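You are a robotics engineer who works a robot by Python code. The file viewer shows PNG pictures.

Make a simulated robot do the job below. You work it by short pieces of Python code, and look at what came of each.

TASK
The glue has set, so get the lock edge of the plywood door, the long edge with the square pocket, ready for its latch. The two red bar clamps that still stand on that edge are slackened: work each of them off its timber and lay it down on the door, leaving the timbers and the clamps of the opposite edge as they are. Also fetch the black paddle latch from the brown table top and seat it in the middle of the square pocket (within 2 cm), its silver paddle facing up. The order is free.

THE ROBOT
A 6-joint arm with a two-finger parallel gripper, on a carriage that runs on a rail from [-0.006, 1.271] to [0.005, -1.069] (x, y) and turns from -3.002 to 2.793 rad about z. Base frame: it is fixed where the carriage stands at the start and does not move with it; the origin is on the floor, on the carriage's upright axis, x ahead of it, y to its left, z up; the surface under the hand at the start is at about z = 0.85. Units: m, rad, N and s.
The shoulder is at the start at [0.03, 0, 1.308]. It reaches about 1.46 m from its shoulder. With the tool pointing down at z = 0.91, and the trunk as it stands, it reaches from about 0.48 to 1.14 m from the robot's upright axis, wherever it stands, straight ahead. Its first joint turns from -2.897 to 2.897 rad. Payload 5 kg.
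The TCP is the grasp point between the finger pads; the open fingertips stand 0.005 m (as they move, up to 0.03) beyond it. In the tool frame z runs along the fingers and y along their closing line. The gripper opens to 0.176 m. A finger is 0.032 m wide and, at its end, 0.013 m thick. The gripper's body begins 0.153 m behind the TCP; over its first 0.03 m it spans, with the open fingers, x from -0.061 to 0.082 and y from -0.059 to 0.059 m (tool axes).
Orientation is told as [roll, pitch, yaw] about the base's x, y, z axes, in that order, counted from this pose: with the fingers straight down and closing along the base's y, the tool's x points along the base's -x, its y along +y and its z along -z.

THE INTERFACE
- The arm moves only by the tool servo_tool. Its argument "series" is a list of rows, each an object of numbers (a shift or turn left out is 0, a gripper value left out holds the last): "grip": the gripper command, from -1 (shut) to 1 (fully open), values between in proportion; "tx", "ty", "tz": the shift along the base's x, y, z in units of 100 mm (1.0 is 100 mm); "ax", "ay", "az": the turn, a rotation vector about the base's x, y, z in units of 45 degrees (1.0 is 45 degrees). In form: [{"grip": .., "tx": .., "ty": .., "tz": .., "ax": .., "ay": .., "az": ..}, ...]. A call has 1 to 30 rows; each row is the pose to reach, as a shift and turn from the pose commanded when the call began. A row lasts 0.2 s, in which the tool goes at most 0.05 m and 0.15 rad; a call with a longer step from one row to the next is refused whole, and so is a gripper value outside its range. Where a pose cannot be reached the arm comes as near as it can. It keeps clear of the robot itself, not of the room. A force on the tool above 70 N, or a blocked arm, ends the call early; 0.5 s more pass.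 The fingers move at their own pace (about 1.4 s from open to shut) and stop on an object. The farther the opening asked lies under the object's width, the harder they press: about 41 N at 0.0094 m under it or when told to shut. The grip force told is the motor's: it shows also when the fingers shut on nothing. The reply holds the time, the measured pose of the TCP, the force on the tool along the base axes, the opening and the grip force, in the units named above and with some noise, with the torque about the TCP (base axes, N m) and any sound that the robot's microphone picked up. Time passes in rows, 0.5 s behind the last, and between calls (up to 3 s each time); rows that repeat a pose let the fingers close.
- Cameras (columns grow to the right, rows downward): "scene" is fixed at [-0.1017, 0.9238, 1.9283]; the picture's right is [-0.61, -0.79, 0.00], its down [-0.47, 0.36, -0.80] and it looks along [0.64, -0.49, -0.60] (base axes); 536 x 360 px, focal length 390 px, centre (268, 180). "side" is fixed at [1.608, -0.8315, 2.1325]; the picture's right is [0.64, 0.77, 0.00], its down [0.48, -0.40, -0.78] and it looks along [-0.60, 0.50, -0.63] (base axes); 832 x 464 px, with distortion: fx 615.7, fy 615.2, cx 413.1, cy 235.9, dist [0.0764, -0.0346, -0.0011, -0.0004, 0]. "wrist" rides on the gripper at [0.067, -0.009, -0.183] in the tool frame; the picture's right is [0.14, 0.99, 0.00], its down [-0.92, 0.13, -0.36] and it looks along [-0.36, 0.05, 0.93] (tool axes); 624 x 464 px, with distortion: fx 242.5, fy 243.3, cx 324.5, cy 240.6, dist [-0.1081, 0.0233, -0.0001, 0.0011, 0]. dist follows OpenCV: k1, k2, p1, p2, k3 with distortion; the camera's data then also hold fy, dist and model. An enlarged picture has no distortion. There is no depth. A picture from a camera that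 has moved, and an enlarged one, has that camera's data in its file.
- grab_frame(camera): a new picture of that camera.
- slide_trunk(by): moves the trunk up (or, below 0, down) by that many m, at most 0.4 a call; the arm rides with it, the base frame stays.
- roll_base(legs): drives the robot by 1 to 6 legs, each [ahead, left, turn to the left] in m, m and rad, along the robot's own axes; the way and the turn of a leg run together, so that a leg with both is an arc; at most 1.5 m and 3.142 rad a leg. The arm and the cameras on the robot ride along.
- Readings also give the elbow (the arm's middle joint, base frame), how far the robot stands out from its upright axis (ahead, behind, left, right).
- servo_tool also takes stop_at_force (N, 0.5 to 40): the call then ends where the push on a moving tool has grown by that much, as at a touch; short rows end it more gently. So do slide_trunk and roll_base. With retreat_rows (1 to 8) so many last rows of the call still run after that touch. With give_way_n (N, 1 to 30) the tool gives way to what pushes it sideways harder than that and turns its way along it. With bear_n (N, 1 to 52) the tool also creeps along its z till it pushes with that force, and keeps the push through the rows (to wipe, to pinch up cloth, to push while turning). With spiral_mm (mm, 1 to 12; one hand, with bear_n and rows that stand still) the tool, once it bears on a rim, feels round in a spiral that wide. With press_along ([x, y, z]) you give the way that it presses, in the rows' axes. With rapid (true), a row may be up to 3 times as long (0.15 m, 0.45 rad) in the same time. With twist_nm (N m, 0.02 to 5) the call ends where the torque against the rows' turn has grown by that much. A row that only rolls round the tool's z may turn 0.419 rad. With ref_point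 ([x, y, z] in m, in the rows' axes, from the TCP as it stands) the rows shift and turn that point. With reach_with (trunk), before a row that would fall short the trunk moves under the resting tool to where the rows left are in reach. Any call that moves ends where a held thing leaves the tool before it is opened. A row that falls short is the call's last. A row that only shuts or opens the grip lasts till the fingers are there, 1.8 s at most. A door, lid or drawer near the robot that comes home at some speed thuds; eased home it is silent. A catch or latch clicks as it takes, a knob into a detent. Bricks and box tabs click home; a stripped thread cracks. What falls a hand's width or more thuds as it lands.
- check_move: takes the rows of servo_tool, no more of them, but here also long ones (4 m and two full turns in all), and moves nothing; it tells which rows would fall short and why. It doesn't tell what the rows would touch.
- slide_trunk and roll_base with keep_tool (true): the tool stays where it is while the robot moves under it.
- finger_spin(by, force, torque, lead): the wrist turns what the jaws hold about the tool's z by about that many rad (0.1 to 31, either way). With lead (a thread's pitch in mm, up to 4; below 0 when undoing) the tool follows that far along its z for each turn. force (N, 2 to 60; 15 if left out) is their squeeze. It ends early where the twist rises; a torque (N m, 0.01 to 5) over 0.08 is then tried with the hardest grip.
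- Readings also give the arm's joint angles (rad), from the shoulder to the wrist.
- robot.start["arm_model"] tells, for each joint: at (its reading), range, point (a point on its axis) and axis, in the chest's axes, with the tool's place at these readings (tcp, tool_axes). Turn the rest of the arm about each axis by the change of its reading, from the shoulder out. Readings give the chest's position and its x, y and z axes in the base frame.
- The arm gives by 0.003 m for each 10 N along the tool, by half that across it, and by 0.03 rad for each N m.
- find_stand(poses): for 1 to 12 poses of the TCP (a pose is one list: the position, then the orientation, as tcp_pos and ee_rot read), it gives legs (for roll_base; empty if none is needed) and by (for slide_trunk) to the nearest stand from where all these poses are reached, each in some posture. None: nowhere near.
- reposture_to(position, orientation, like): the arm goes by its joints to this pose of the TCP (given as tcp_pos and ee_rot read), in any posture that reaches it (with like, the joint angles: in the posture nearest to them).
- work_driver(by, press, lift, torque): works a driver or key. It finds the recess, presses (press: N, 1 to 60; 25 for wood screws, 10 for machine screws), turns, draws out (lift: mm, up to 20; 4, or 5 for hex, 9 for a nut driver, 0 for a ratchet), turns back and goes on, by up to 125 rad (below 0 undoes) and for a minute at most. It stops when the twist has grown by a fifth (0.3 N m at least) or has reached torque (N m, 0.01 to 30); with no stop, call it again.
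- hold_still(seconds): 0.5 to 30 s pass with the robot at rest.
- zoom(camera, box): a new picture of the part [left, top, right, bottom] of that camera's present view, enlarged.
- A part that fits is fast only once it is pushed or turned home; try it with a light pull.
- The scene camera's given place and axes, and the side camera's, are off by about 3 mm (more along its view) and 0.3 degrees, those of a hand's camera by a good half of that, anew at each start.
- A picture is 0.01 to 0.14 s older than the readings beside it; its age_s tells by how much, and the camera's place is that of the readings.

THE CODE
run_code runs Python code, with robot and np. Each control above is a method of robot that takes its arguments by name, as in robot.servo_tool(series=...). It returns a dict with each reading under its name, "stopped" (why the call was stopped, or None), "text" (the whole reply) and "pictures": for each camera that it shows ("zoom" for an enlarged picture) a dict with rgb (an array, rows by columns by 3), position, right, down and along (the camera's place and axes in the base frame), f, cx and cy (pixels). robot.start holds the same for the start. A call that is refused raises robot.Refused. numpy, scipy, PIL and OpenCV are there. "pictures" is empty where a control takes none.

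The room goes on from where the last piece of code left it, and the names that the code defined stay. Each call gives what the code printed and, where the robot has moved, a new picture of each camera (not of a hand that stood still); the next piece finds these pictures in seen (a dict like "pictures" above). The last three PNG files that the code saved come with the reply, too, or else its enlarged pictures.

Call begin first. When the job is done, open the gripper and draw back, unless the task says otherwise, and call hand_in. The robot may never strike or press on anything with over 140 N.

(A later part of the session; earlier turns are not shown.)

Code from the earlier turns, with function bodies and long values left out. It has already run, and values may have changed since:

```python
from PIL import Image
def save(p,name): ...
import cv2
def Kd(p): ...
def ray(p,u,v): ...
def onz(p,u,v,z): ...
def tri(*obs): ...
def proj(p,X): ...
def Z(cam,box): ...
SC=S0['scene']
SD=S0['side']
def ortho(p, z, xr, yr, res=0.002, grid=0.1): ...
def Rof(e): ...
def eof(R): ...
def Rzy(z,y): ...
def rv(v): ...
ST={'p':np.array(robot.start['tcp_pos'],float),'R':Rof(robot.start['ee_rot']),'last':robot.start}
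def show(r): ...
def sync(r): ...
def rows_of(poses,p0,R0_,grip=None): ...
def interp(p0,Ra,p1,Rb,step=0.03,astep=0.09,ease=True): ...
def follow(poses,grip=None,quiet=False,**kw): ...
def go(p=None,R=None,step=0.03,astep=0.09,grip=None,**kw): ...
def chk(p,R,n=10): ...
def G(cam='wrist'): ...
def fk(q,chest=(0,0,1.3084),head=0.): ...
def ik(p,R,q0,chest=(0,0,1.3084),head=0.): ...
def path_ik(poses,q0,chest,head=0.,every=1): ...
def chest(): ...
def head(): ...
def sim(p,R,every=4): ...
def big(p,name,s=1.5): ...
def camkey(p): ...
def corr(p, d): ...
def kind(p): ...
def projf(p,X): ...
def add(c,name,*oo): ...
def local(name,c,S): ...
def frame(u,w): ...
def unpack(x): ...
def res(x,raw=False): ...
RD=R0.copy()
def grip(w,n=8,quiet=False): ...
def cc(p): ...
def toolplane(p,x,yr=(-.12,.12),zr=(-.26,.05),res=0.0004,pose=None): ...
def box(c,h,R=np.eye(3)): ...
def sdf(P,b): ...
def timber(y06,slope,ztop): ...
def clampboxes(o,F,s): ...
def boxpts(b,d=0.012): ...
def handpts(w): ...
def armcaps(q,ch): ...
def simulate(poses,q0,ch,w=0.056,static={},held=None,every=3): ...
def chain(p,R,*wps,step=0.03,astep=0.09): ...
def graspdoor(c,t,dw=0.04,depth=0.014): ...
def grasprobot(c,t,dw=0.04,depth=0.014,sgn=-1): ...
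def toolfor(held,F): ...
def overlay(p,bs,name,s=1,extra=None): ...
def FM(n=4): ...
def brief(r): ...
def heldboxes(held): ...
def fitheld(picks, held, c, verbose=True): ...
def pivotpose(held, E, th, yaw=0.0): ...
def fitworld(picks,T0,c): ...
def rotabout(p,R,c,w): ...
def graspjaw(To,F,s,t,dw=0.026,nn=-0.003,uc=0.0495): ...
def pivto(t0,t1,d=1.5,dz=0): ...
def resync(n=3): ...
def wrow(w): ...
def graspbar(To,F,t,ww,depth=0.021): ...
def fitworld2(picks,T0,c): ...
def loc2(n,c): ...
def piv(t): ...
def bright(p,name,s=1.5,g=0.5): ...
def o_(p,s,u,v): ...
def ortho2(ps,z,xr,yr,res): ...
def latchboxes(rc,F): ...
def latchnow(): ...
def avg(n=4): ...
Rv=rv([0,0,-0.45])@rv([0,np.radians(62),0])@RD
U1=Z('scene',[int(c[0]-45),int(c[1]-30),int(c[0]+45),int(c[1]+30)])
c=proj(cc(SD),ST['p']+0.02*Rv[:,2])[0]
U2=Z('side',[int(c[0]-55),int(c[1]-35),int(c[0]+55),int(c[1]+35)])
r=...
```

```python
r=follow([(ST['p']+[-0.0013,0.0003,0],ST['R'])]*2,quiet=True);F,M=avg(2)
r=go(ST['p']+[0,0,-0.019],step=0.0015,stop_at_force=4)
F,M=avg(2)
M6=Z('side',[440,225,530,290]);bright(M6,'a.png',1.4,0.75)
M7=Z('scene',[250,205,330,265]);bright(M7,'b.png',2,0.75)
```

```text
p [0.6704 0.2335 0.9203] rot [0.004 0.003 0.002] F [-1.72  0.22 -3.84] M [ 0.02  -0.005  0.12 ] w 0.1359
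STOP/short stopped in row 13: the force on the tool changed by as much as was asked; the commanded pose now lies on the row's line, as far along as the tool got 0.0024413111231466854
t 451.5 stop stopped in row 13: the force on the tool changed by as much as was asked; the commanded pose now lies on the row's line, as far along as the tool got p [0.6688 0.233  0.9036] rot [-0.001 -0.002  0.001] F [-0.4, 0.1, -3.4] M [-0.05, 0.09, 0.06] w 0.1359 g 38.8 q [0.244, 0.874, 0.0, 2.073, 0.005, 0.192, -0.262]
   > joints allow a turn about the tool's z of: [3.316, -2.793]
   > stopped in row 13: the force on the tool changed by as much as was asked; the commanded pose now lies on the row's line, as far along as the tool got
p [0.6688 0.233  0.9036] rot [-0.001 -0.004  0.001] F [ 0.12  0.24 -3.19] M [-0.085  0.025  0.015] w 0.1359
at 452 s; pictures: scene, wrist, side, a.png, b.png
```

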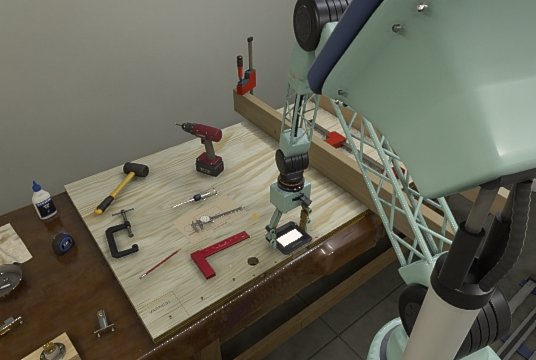

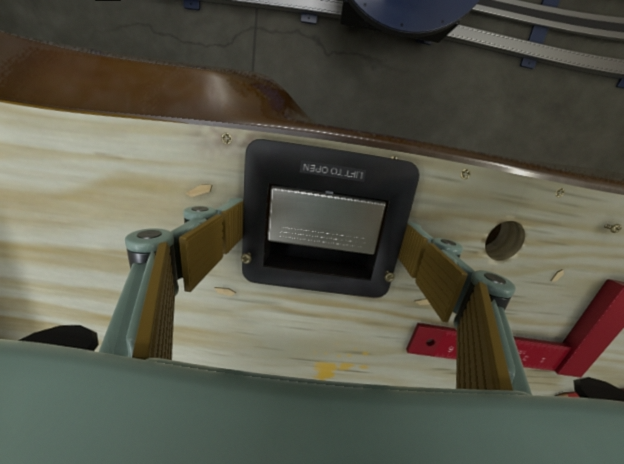

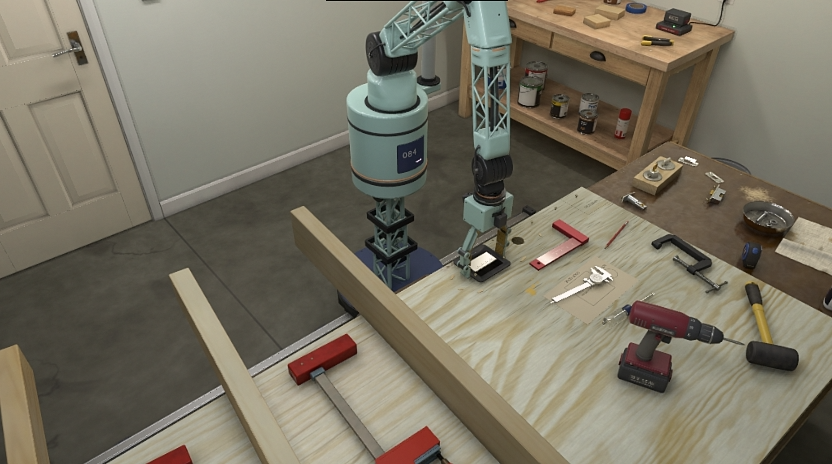

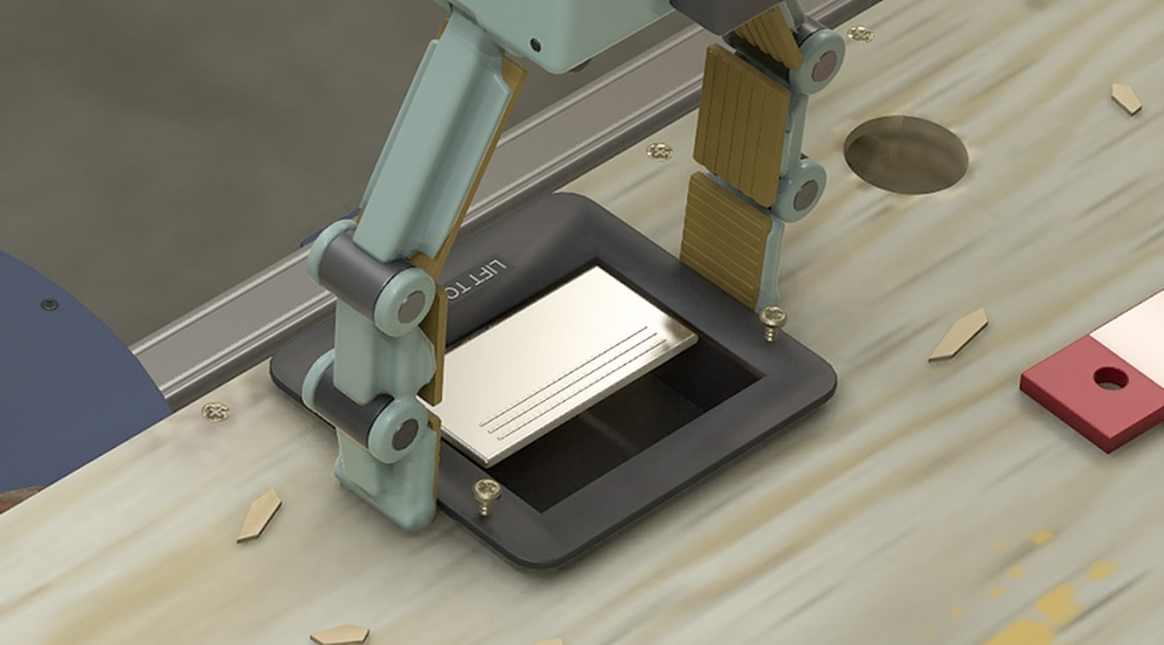

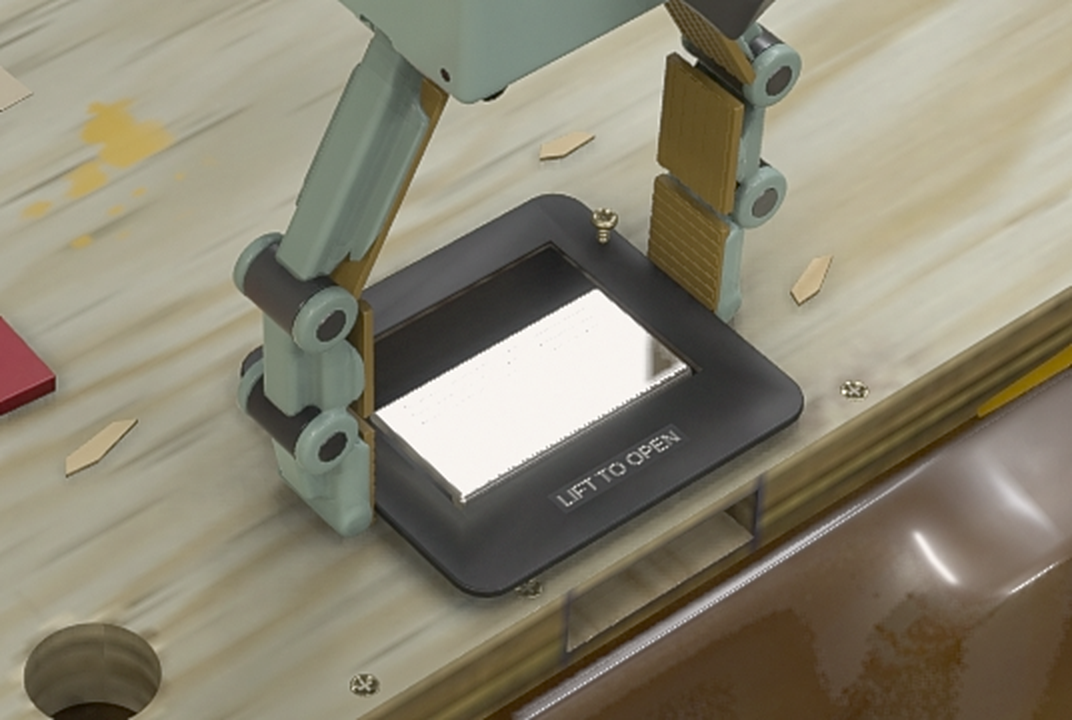

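```python
r=follow([(ST['p']+[-0.001,0.0012,0.0005],ST['R'])]*3,quiet=True);F,M=avg(1)
r=robot.servo_tool(series=[wrow(w) for w in (0.130,0.130,0.1335,0.1335,0.1335,0.137,0.137,0.137,0.141,0.141,0.152,0.152,0.152)]);show(r);sync(r)
r=go(ST['p']+[0,0,0.04],step=0.008,quiet=True);brief(r)
r=go([0.70,0.233,1.03],step=0.025,quiet=True);grip(0.176,3,quiet=True);resync(1)
N1=Z('wrist',[240,90,420,240])
ortho(cc(N1),0.892,(0.57,0.76),(0.13,0.34),0.00025,0.01).save('o1.png')
N2=Z('side',[440,232,530,297]);bright(N2,'a.png',1.4,0.75)
N3=Z('scene',[250,210,330,270]);bright(N3,'b.png',2,0.75)
```

```text
p [0.6694 0.2351 0.9052] rot [ 0.001 -0.004  0.001] F [ 0.06  0.01 -4.07] M [-0.01 -0.01  0.01] w 0.1359
t 456.9 stop None p [0.6695 0.2356 0.9055] rot [ 0.001 -0.006  0.   ] F [-0.5, 0.0, -0.1] M [0.07, -0.01, -0.01] w 0.1513 g 0.0 q [0.244, 0.873, 0.0, 2.077, 0.012, 0.187, -0.267]
   > mean force: [-0.08, 0.03, -1.65]
   > joints allow a turn about the tool's z of: [3.316, -2.793]
p [0.6681 0.2366 0.9453] F [-0.5, -0.6, 0.5] M [-0.03, -0.03, 0.01] w 0.1513
at 462 s; pictures: scene, wrist, side, o1.png, a.png, b.png
```

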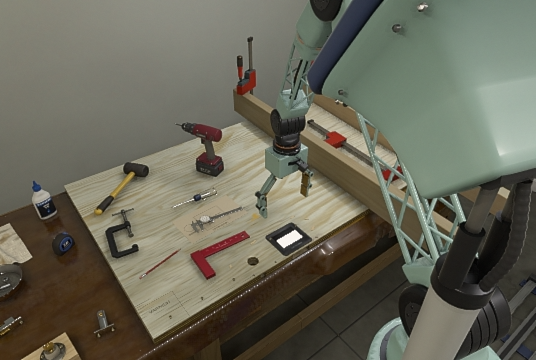

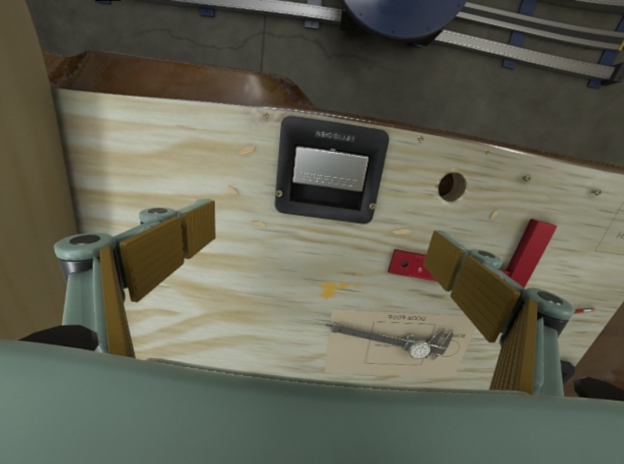

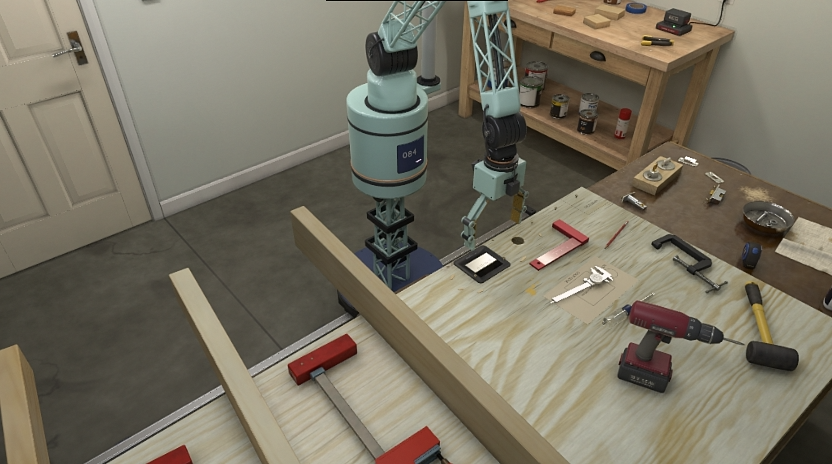

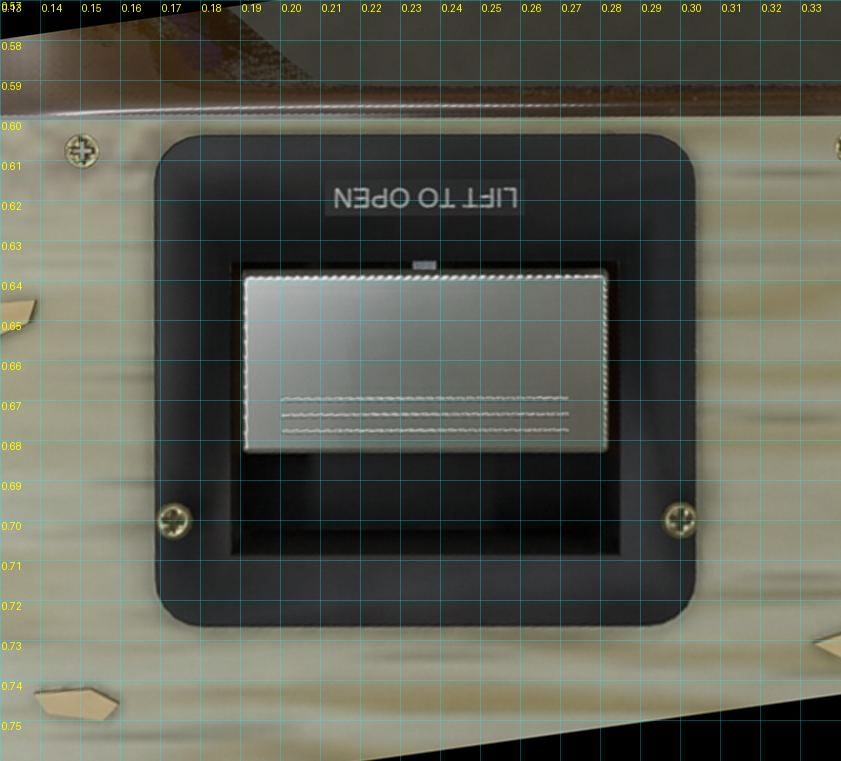

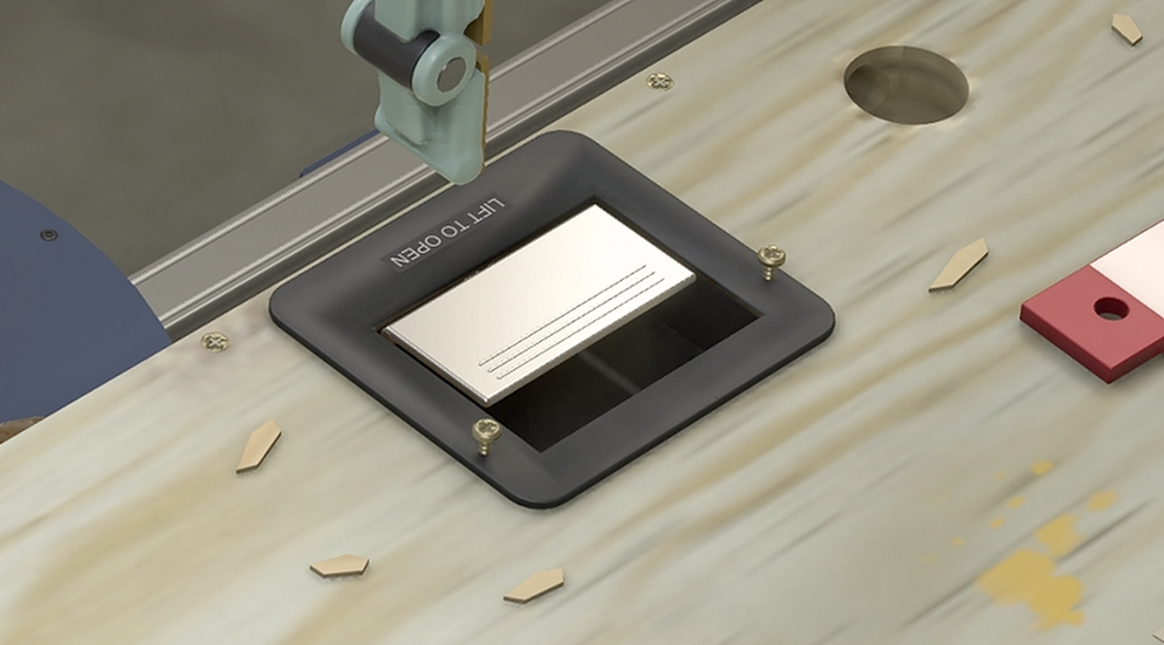

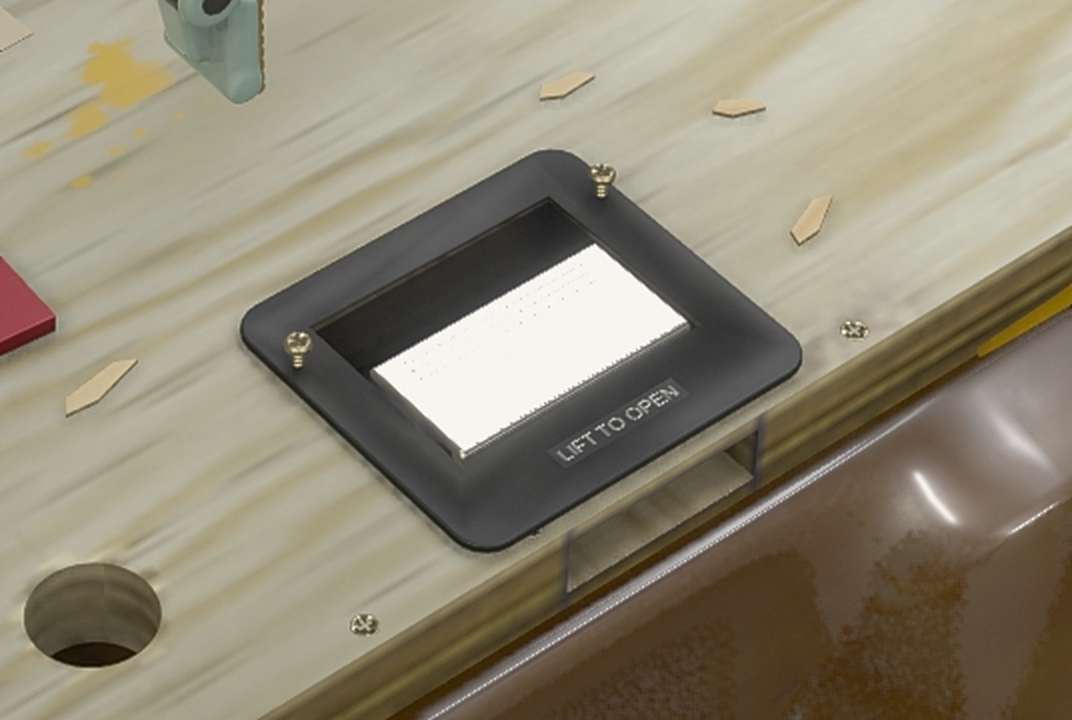

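```python
for a,b in (((540,452),(549,197)),((765,315),(313,328)),((377,328),(698,327)),((597,196),(460,463))):
    print(tri(o_(N2,1.4,*a),o_(N3,2,*b)))
print('door',tri(o_(N2,1.4,215,342),o_(N3,2,853,329)),tri(o_(N2,1.4,659,82),o_(N3,2,364,624)))
r=go([0.66,0.24,1.40],step=0.035,quiet=True)
r=robot.roll_base(legs=[[0,-0.40,0]]);resync(1)
r=go([0.5935,-0.4693,1.4338],RD,step=0.035);r=robot.hold_still(seconds=2);ST['last']=r
E1=G('scene');E2=G('side');E3=G('wrist')
def cmp(a,b,name,s):
    A=a['rgb'].astype(float);B=b['rgb'].astype(float);B*=A.mean((0,1))/B.mean((0,1))
    d=np.clip(cv2.GaussianBlur(np.abs(A-B).max(2),(3,3),0)*4,0,255)
    im=np.vstack([b['rgb'],np.repeat(d[...,None],3,2).astype(np.uint8)]);im=Image.fromarray(im);im.resize((int(im.width*s),int(im.height*s)),Image.LANCZOS).save(name)
cmp(SC,E1,'d1.png',1.7);cmp(SD,E2,'d2.png',1.2)
r=go([0.95,-0.58,1.36],step=0.035,quiet=True);resync(1)
ortho(cc(G()),0.91,(0.45,1.6),(-1.25,0.1),0.0014,0.1).save('o1.png')
r=go([0.5935,-0.4693,1.4338],RD,step=0.035)
```

```text
(array([0.7072, 0.1856, 0.8917]), [0.0004, 0.0004])
(array([0.7073, 0.2816, 0.8921]), [0.0001, 0.0001])
(array([0.6352, 0.1867, 0.8916]), [0.0001, 0.0001])
(array([0.6352, 0.2818, 0.8928]), [0.0002, 0.0002])
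door (array([0.6066, 0.1469, 0.8889]), [0.0008, 0.0008]) (array([0.6055, 0.3413, 0.8893]), [0.0009, 0.0009])
t 471.5 stop None p [ 0.592  -0.4711  1.4349] rot [ 0.004  0.002 -0.004] F [-0.5, 0.0, 0.3] M [-0.04, 0.02, 0.02] w 0.1757 g 0.1 q [0.686, 0.372, 0.0, 1.574, 0.002, 1.201, -0.689]
   > joints allow a turn about the tool's z of: [3.665, -2.269]
STOP/short None 0.03530750628407495
t 477.1 stop None p [ 0.9169 -0.5699  1.367 ] rot [-0.001  0.001 -0.003] F [0.1, 0.0, 0.2] M [0.0, 0.01, 0.0] w 0.1757 g 0.1 q [0.56, 1.178, 0.0, 0.089, -0.002, 1.874, -0.564]
   > out of reach, approached as far as the arm can: row 12 (row 12: the arm is stretched; short by 0.023 m and 0.0 rad)
   > joints allow a turn about the tool's z of: [3.491, -2.443]
STOP/short None 0.34432364136085686
t 478.3 stop None p [ 0.9165 -0.5684  1.3674] rot [-0.001 -0.001 -0.003] F [-0.9, 1.4, 0.4] M [-0.03, -0.07, 0.02] w 0.1757 g 0.1 q [0.562, 1.199, 0.0, 0.038, 0.0, 1.906, -0.564]
   > out of reach, approached as far as the arm can: row 1 (row 1: joint 3 at its end (1 is at the shoulder); short by 0.008 m and 0.0 rad)
   > joints allow a turn about the tool's z of: [3.491, -2.443]
at 478 s; pictures: scene, wrist, side, d1.png, d2.png, o1.png
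```

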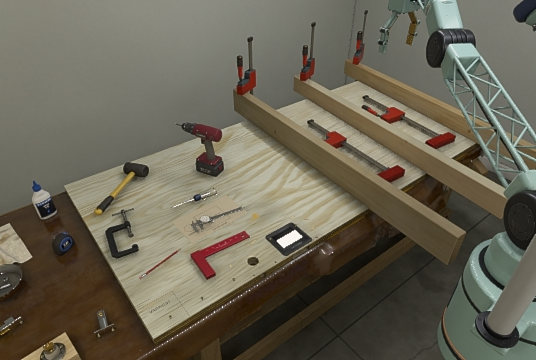

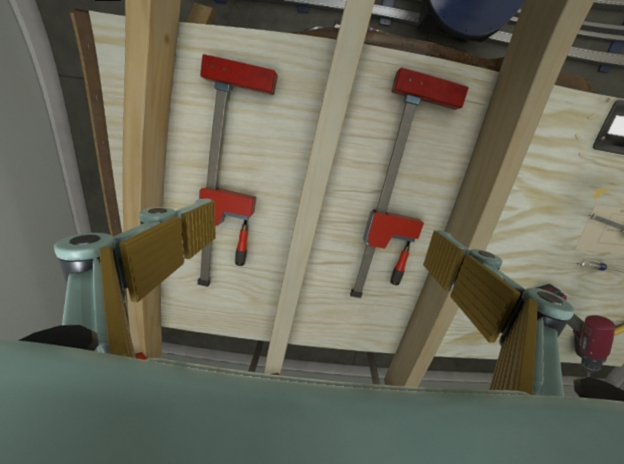

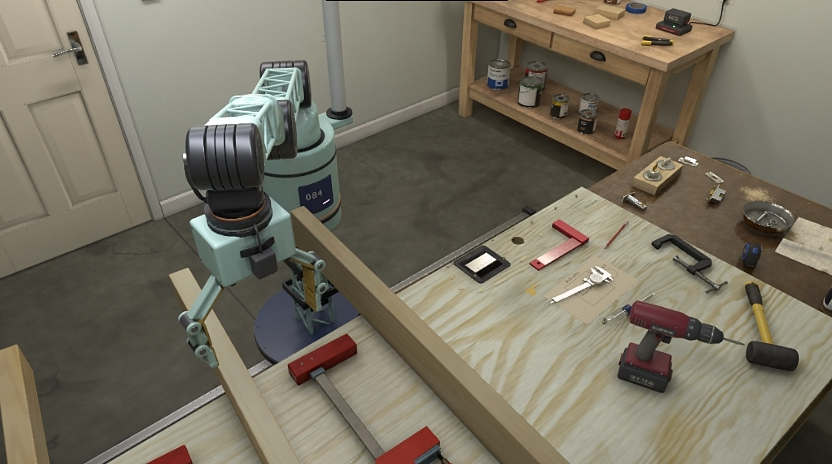

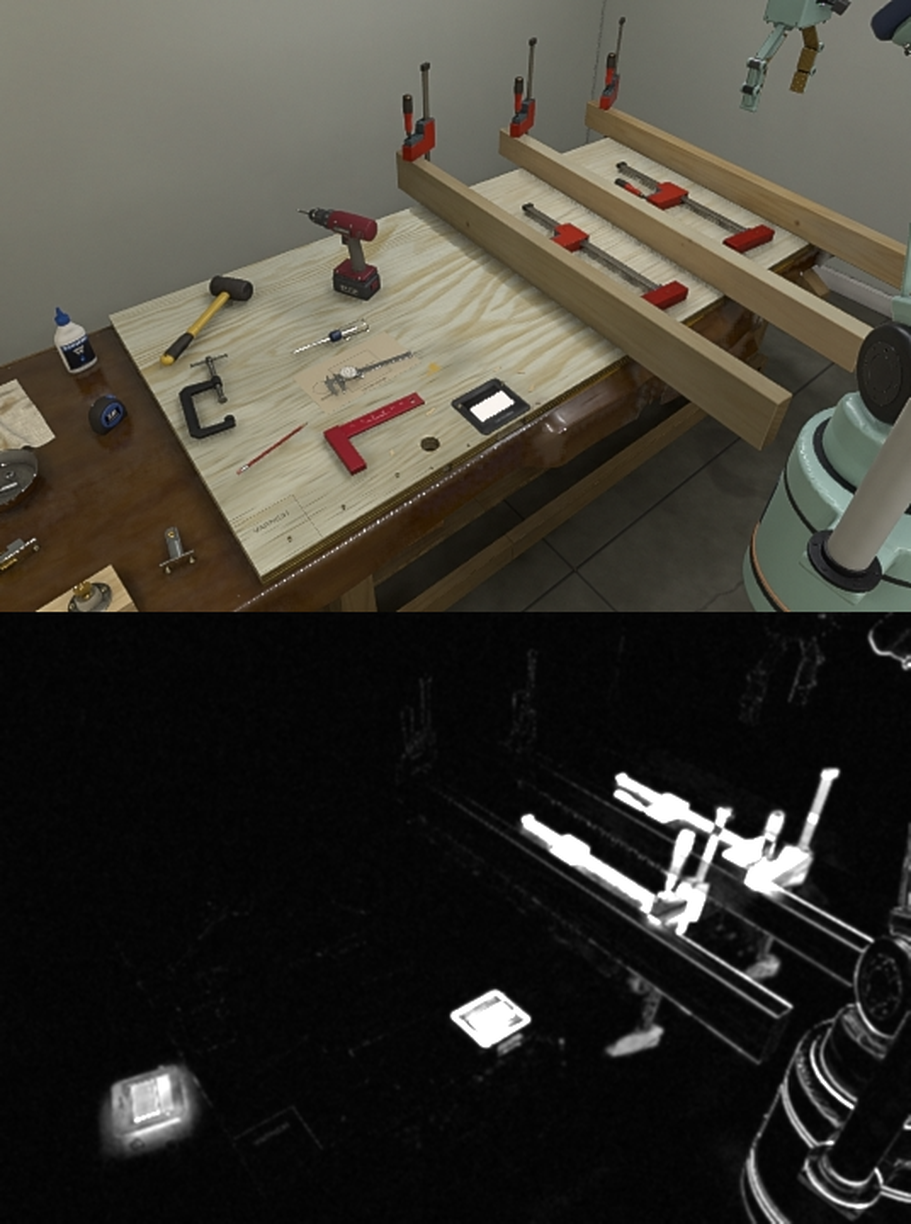

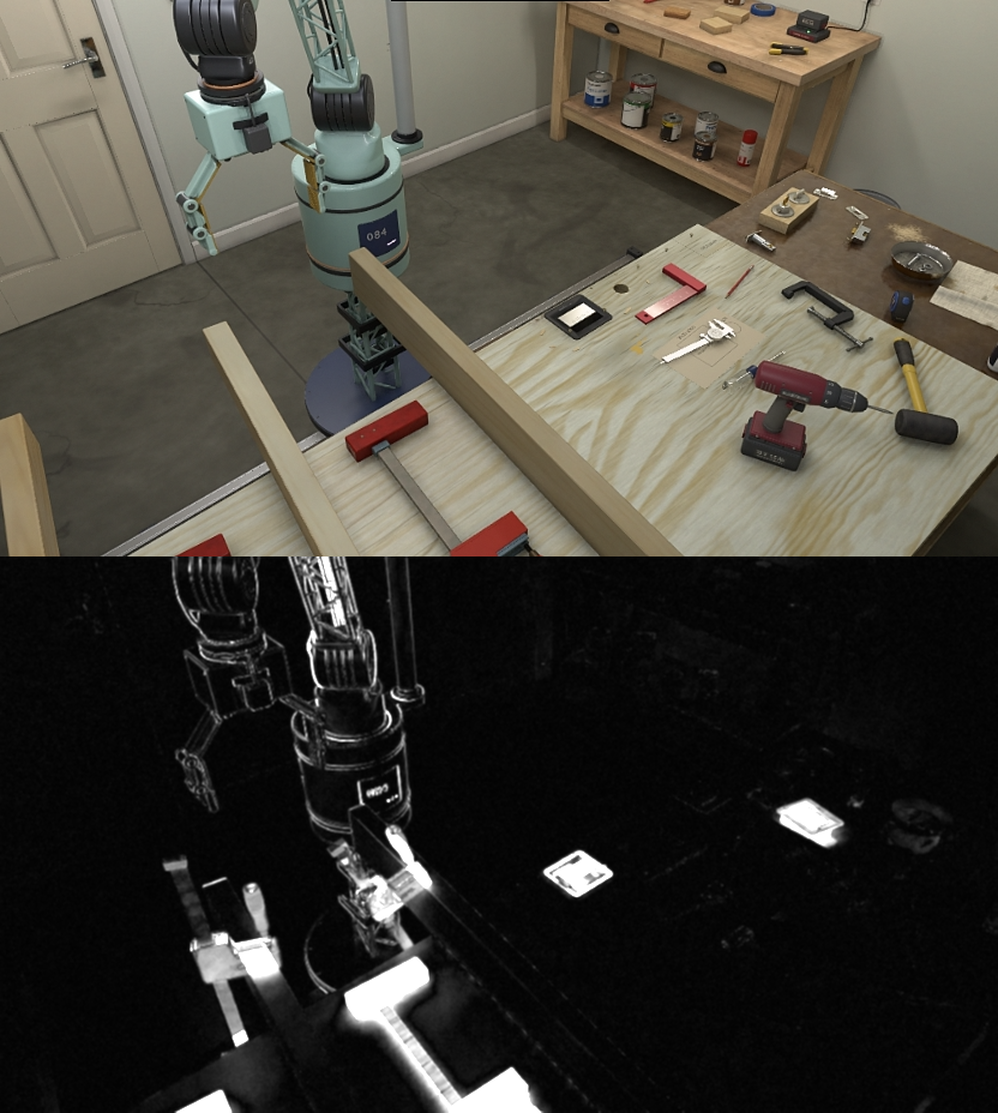

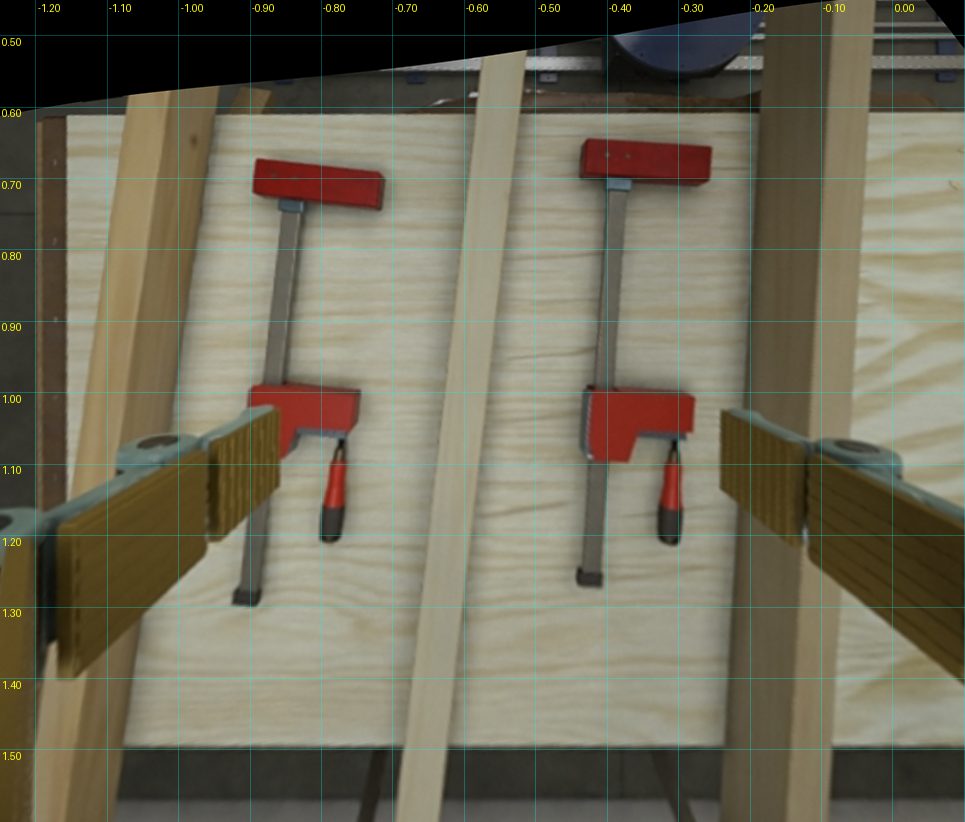

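```python
try:
    r=robot.reposture_to(position=[0.5935,-0.4693,1.4338],orientation=[0,0,0],like=[0.696,0.374,0.0,1.571,0.0,1.199,-0.696]);show(r);sync(r)
except robot.Refused as e:
    print('refused',e)
r=robot.hold_still(seconds=2);show(r)
```

```text
t 483.4 stop None p [ 0.5929 -0.4691  1.4332] rot [-0.002 -0.002 -0.005] F [0.0, 0.0, -0.1] M [-0.04, -0.01, 0.0] w 0.1757 g 0.2 q [0.682, 0.368, 0.0, 1.583, 0.0, 1.187, -0.686]
t 485.4 stop None p [ 0.5932 -0.4691  1.4333] rot [ 0.     0.003 -0.004] F [-0.2, 0.8, 0.1] M [-0.02, 0.0, 0.01] w 0.1757 g 0.0 q [0.682, 0.372, 0.0, 1.58, -0.002, 1.194, -0.684]
   > mean force: [0.07, 0.18, 0.07]
at 485 s; pictures: scene, wrist, side
```

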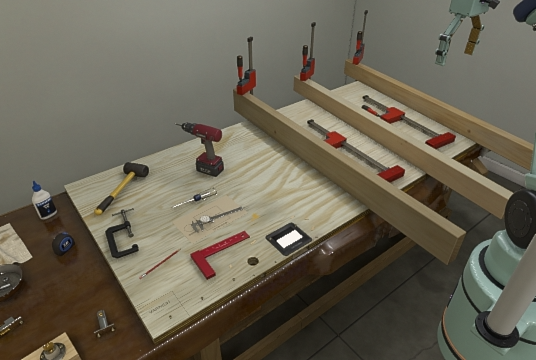

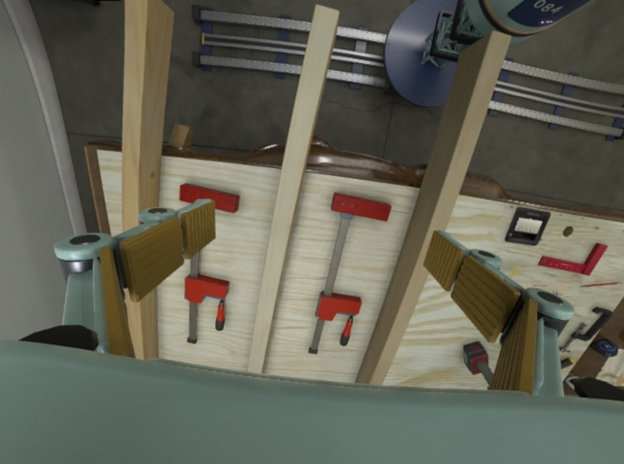

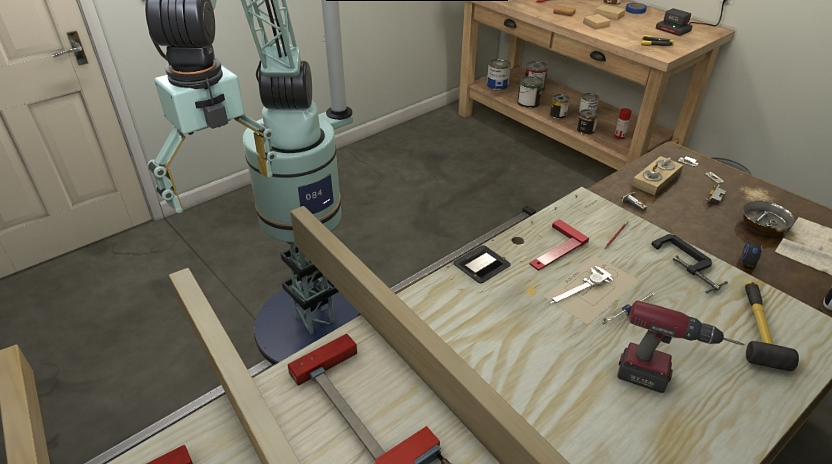

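Request:
hand_in()

```text
Handed in.
```

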